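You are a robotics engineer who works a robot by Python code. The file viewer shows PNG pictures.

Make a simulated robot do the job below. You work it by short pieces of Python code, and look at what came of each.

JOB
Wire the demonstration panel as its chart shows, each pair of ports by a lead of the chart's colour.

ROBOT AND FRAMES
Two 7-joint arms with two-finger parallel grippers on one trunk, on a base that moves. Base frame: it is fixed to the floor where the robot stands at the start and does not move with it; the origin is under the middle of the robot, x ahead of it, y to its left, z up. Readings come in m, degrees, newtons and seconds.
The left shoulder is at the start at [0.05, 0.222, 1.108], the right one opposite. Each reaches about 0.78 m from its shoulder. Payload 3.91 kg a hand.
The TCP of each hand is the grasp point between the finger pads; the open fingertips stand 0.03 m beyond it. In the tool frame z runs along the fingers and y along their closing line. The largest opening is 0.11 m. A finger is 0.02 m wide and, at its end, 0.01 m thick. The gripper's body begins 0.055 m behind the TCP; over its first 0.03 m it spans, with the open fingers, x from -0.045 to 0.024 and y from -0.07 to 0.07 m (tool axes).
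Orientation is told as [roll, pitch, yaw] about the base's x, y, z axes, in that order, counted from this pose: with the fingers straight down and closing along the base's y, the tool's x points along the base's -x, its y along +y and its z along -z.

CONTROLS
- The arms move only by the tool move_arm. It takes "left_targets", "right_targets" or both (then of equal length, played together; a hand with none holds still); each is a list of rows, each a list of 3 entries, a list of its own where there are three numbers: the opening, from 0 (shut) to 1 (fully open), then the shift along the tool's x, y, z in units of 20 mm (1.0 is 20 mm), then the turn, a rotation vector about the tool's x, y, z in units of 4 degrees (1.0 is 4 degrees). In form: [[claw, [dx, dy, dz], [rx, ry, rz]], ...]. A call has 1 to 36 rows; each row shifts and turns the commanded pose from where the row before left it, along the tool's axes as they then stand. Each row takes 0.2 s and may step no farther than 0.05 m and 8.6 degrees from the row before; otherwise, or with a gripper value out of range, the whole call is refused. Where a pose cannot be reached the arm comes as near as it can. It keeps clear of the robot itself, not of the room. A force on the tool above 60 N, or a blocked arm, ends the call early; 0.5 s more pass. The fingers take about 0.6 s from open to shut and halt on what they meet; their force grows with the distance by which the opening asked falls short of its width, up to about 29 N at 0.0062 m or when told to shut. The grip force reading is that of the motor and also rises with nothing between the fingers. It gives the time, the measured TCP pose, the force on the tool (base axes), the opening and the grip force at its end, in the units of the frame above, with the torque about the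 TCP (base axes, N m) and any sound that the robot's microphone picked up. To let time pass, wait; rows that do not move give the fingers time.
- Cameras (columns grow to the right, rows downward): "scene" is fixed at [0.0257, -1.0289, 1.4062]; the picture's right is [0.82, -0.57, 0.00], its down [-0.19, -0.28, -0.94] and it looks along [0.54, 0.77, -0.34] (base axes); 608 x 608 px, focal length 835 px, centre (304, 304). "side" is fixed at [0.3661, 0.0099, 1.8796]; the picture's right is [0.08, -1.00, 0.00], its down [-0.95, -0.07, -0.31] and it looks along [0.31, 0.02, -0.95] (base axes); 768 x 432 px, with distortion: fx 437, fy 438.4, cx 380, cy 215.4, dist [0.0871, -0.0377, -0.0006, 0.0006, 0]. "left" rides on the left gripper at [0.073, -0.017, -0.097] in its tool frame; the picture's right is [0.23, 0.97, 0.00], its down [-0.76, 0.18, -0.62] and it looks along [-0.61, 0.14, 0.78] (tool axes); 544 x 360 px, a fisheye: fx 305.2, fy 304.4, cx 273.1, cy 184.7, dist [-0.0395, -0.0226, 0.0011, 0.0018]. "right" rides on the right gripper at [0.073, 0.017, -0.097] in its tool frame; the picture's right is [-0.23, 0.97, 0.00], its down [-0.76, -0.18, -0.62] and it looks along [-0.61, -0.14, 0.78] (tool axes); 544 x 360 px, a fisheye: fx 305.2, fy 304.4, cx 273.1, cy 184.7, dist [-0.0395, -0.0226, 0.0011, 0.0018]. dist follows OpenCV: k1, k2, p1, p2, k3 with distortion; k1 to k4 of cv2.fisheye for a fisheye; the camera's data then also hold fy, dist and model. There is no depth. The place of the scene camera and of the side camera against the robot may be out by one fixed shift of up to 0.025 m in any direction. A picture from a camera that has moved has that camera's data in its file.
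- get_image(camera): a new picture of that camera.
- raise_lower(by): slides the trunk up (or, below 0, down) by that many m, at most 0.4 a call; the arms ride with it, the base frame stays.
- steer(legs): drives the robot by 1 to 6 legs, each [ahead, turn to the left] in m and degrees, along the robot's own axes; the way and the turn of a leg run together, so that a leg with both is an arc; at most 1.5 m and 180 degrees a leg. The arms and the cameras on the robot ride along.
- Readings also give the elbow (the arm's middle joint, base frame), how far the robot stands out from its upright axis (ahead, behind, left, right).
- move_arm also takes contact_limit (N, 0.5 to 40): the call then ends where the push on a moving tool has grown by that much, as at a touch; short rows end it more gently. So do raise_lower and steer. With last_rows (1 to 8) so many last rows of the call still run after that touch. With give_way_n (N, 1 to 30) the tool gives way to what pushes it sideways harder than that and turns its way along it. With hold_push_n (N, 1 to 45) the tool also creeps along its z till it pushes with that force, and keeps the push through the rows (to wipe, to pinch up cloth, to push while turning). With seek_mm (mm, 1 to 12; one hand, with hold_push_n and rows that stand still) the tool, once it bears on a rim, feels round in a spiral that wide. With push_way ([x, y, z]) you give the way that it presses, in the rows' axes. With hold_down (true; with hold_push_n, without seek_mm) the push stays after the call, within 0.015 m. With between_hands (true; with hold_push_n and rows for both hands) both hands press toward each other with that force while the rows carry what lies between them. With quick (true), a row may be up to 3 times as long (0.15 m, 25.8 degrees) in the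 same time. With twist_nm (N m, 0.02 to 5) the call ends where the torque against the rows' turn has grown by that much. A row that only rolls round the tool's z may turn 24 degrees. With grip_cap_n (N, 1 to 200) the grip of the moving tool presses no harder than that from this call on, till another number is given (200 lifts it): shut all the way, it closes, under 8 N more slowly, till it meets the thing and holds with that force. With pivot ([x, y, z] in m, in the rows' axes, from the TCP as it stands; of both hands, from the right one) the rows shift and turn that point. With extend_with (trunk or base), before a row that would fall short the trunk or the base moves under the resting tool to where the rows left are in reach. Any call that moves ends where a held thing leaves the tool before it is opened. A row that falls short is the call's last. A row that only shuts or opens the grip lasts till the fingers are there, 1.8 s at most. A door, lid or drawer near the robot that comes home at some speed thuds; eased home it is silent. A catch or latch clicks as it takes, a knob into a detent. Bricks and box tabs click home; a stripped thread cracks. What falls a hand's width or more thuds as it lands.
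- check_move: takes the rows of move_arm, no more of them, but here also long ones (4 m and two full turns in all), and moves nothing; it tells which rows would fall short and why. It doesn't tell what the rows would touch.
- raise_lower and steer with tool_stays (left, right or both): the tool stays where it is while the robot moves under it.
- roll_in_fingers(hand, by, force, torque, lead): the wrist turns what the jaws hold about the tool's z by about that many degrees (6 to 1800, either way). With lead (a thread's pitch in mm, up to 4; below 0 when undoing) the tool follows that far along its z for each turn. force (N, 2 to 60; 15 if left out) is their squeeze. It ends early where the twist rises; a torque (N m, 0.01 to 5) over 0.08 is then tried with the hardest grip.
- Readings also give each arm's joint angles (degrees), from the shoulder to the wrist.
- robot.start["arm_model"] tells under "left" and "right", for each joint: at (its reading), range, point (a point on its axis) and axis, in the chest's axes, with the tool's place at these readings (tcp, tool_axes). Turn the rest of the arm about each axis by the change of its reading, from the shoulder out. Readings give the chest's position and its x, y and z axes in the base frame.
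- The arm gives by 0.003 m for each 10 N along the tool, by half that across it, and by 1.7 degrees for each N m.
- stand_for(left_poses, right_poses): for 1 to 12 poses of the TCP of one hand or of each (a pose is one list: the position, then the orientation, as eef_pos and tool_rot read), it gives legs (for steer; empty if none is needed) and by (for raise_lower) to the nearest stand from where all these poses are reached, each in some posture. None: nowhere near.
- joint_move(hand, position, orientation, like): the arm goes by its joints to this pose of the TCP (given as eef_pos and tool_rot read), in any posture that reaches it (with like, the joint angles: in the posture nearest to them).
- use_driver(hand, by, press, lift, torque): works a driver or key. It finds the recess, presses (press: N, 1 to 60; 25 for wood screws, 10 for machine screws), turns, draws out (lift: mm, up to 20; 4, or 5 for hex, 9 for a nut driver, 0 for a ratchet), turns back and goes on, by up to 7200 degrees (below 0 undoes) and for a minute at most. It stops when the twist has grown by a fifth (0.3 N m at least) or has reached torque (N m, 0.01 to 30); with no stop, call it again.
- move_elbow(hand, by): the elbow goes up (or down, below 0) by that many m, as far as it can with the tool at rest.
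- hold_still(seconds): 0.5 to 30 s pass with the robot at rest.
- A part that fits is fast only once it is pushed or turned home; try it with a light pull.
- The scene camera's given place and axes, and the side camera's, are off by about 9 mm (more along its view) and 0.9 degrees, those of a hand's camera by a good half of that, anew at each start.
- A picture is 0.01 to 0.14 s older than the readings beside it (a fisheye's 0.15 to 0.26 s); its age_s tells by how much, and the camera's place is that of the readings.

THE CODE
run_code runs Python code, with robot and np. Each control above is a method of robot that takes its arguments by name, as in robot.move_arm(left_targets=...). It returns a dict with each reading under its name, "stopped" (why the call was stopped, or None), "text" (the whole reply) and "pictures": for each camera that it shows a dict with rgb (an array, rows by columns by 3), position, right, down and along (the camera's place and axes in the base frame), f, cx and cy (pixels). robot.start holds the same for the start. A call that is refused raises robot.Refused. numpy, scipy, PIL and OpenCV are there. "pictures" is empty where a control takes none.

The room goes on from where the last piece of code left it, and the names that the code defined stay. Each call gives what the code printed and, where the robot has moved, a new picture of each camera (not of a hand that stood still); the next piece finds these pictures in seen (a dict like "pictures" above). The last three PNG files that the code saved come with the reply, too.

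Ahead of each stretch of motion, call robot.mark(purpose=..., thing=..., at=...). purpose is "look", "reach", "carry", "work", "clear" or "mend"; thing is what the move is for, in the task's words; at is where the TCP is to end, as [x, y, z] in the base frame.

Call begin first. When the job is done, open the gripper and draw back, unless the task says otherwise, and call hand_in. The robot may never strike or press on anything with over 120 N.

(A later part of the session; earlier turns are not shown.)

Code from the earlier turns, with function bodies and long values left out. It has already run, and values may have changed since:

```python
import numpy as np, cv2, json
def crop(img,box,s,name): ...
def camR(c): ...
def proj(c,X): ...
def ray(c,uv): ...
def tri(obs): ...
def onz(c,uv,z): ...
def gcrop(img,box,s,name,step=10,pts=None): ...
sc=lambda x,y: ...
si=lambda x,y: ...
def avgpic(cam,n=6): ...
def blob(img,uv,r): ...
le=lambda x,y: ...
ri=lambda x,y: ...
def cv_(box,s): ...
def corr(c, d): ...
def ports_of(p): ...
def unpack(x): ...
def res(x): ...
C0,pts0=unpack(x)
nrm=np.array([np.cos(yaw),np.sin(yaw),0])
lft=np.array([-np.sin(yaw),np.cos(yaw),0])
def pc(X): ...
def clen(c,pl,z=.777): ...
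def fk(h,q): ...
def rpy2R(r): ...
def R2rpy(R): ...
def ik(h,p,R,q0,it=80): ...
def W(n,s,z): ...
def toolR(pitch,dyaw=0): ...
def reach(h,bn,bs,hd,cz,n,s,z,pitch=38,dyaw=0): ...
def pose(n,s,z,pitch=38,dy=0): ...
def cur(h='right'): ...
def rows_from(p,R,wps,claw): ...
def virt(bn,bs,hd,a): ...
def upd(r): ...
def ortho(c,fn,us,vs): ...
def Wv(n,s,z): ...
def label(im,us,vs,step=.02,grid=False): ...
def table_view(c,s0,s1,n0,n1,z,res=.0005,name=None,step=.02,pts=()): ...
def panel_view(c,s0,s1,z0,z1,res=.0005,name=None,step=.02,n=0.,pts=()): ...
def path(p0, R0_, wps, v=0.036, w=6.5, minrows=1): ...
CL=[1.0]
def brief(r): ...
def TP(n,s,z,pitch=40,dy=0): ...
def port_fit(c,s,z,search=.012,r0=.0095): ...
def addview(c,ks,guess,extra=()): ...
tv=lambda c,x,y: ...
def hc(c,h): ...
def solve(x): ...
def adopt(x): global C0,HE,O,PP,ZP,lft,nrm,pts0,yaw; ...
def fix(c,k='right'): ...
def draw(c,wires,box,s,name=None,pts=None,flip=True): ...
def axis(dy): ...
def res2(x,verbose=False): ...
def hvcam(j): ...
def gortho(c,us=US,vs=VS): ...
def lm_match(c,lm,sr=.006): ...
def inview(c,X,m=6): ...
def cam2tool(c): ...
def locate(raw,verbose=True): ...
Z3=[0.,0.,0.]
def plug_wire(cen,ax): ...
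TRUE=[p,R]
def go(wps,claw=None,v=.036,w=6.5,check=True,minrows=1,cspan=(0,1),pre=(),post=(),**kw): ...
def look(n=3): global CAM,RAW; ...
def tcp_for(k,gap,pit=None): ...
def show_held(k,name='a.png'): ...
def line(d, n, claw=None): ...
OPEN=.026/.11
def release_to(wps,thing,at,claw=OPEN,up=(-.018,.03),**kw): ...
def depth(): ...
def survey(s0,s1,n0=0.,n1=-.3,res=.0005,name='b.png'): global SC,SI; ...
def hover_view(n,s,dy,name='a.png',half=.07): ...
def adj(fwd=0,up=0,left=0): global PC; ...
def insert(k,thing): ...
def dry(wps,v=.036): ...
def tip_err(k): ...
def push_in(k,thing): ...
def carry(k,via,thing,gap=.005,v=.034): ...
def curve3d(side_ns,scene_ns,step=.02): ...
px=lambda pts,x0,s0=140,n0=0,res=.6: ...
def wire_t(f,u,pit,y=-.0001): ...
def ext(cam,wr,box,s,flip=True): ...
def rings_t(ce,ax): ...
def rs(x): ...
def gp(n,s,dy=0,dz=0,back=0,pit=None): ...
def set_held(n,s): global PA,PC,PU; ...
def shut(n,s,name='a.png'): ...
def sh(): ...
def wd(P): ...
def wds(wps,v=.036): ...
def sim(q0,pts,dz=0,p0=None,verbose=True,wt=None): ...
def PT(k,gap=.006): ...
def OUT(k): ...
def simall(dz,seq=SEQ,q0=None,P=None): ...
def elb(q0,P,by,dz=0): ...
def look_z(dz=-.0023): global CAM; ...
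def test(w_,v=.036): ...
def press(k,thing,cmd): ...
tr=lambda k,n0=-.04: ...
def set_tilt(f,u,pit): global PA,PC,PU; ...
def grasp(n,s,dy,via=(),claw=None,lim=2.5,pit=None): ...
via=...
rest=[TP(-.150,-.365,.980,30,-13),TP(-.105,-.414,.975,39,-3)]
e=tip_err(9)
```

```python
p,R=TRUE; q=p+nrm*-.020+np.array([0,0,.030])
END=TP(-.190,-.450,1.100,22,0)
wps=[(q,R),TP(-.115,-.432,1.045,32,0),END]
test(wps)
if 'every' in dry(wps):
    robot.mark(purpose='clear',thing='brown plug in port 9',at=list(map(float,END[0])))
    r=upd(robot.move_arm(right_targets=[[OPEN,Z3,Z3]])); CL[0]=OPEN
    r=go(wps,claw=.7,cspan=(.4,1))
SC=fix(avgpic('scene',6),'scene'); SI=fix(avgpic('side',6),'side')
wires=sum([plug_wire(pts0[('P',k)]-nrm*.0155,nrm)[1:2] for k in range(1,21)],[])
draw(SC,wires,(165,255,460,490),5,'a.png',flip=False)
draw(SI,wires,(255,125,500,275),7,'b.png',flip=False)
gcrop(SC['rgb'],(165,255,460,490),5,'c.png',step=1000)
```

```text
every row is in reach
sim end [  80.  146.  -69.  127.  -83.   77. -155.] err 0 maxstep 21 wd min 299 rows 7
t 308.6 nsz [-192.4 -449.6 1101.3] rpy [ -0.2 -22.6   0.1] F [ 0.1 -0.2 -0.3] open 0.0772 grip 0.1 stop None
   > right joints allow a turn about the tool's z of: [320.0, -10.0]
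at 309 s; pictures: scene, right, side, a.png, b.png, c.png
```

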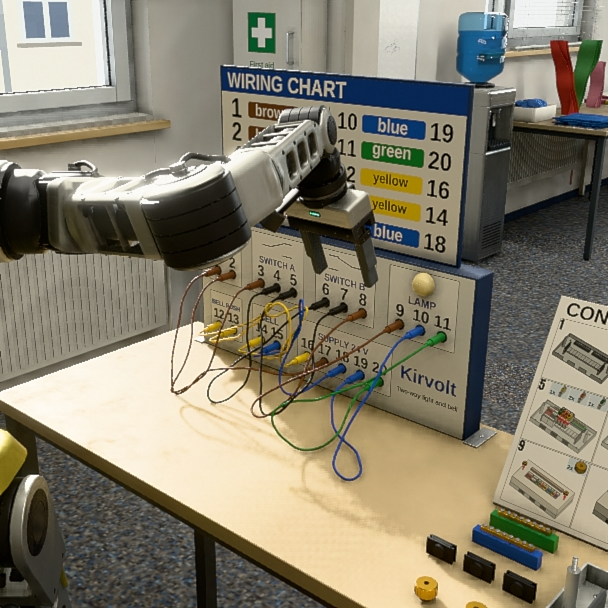

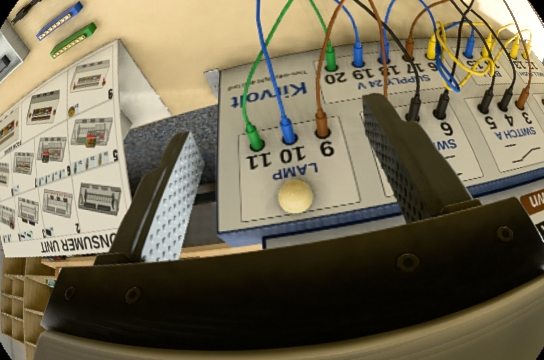

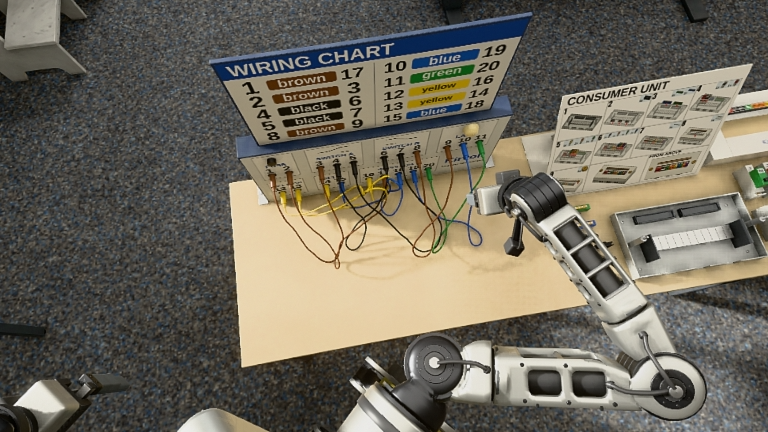

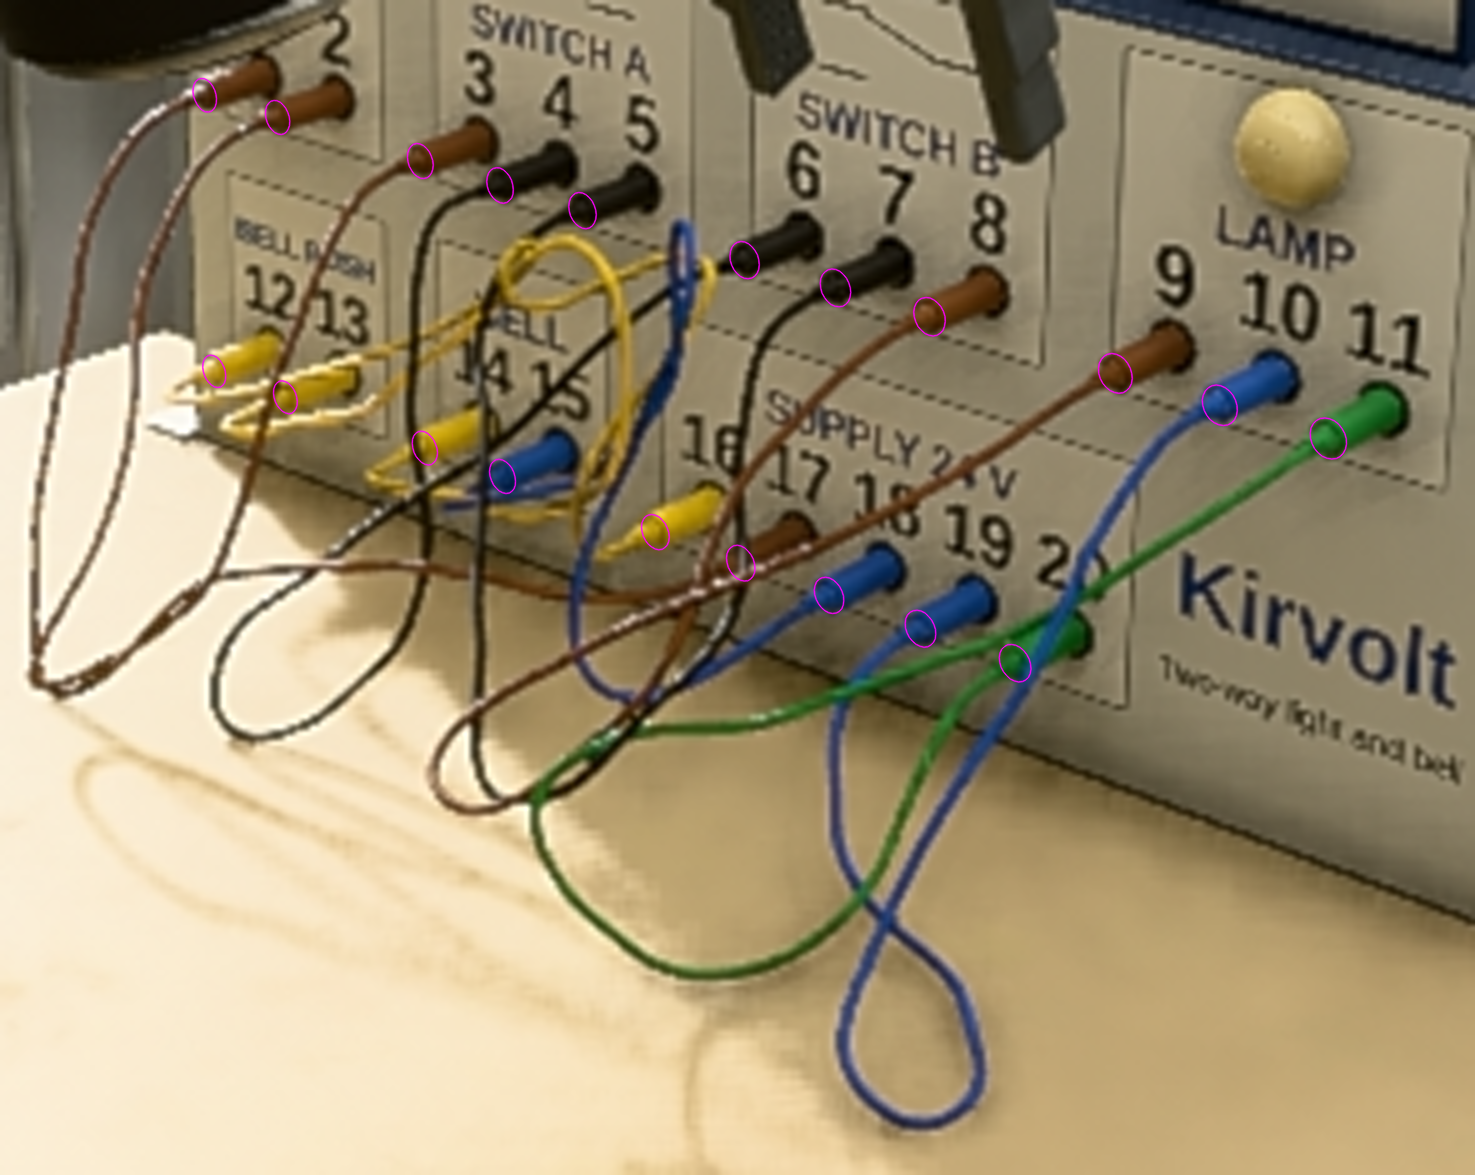

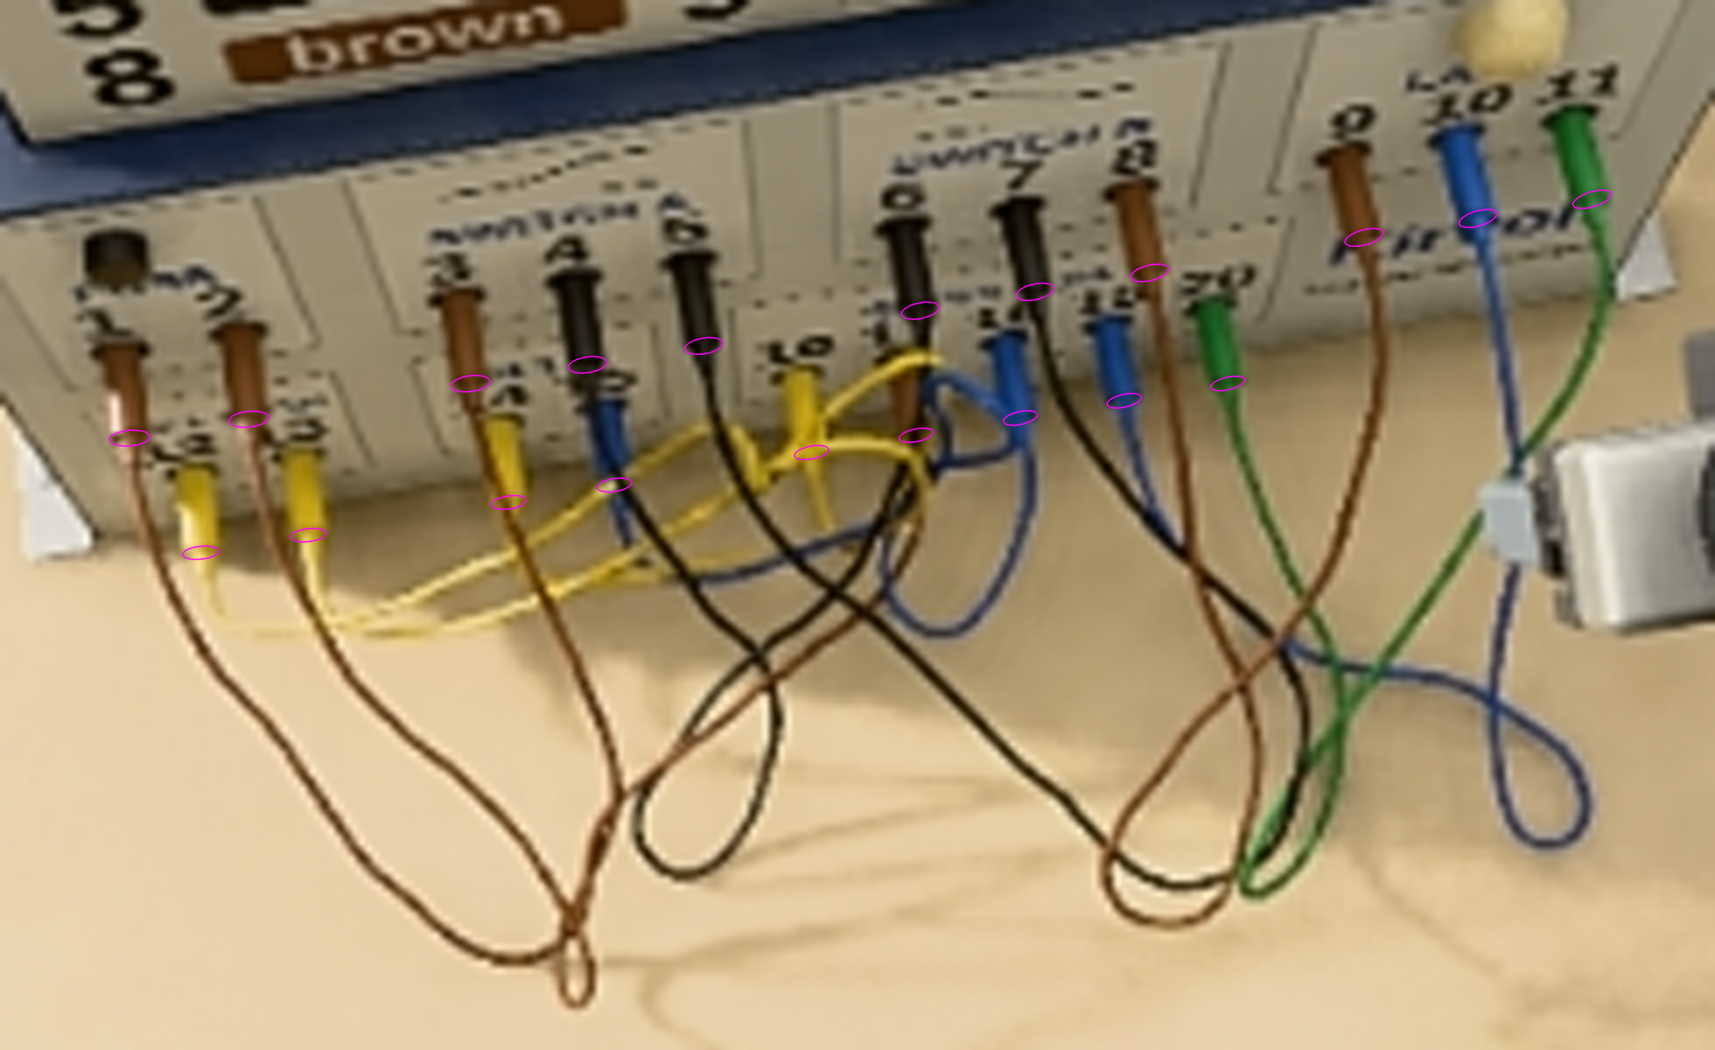

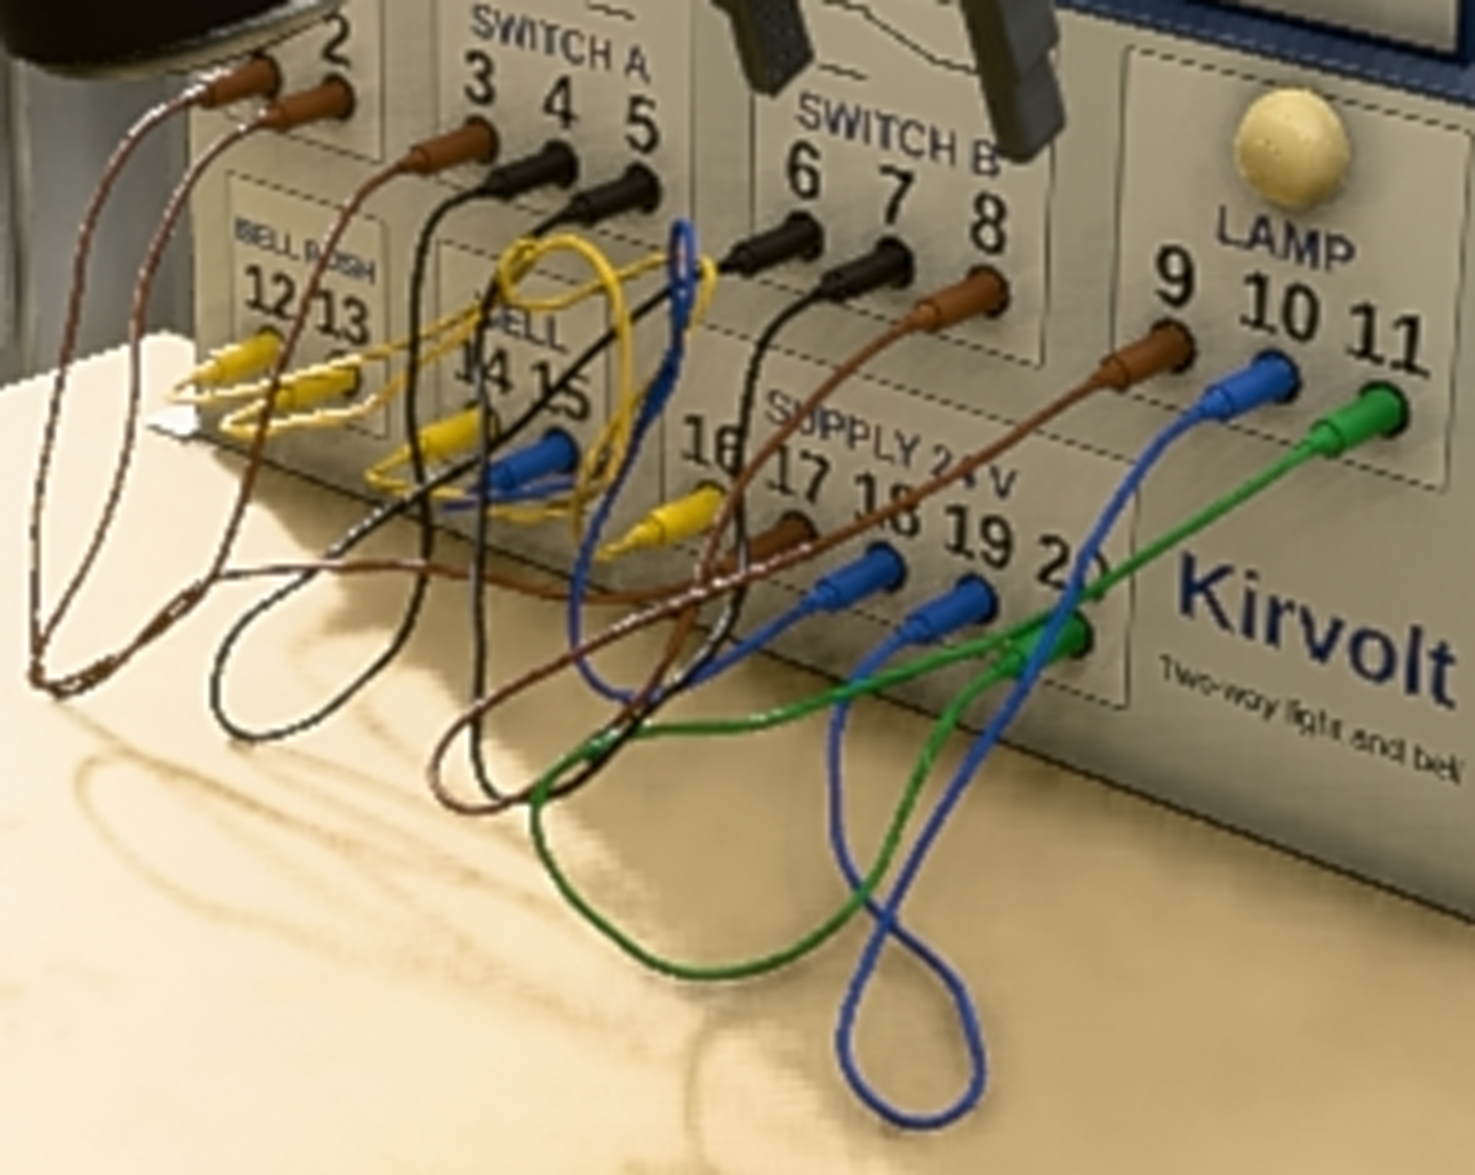

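Request:
hand_in()

```text
Handed in.
```

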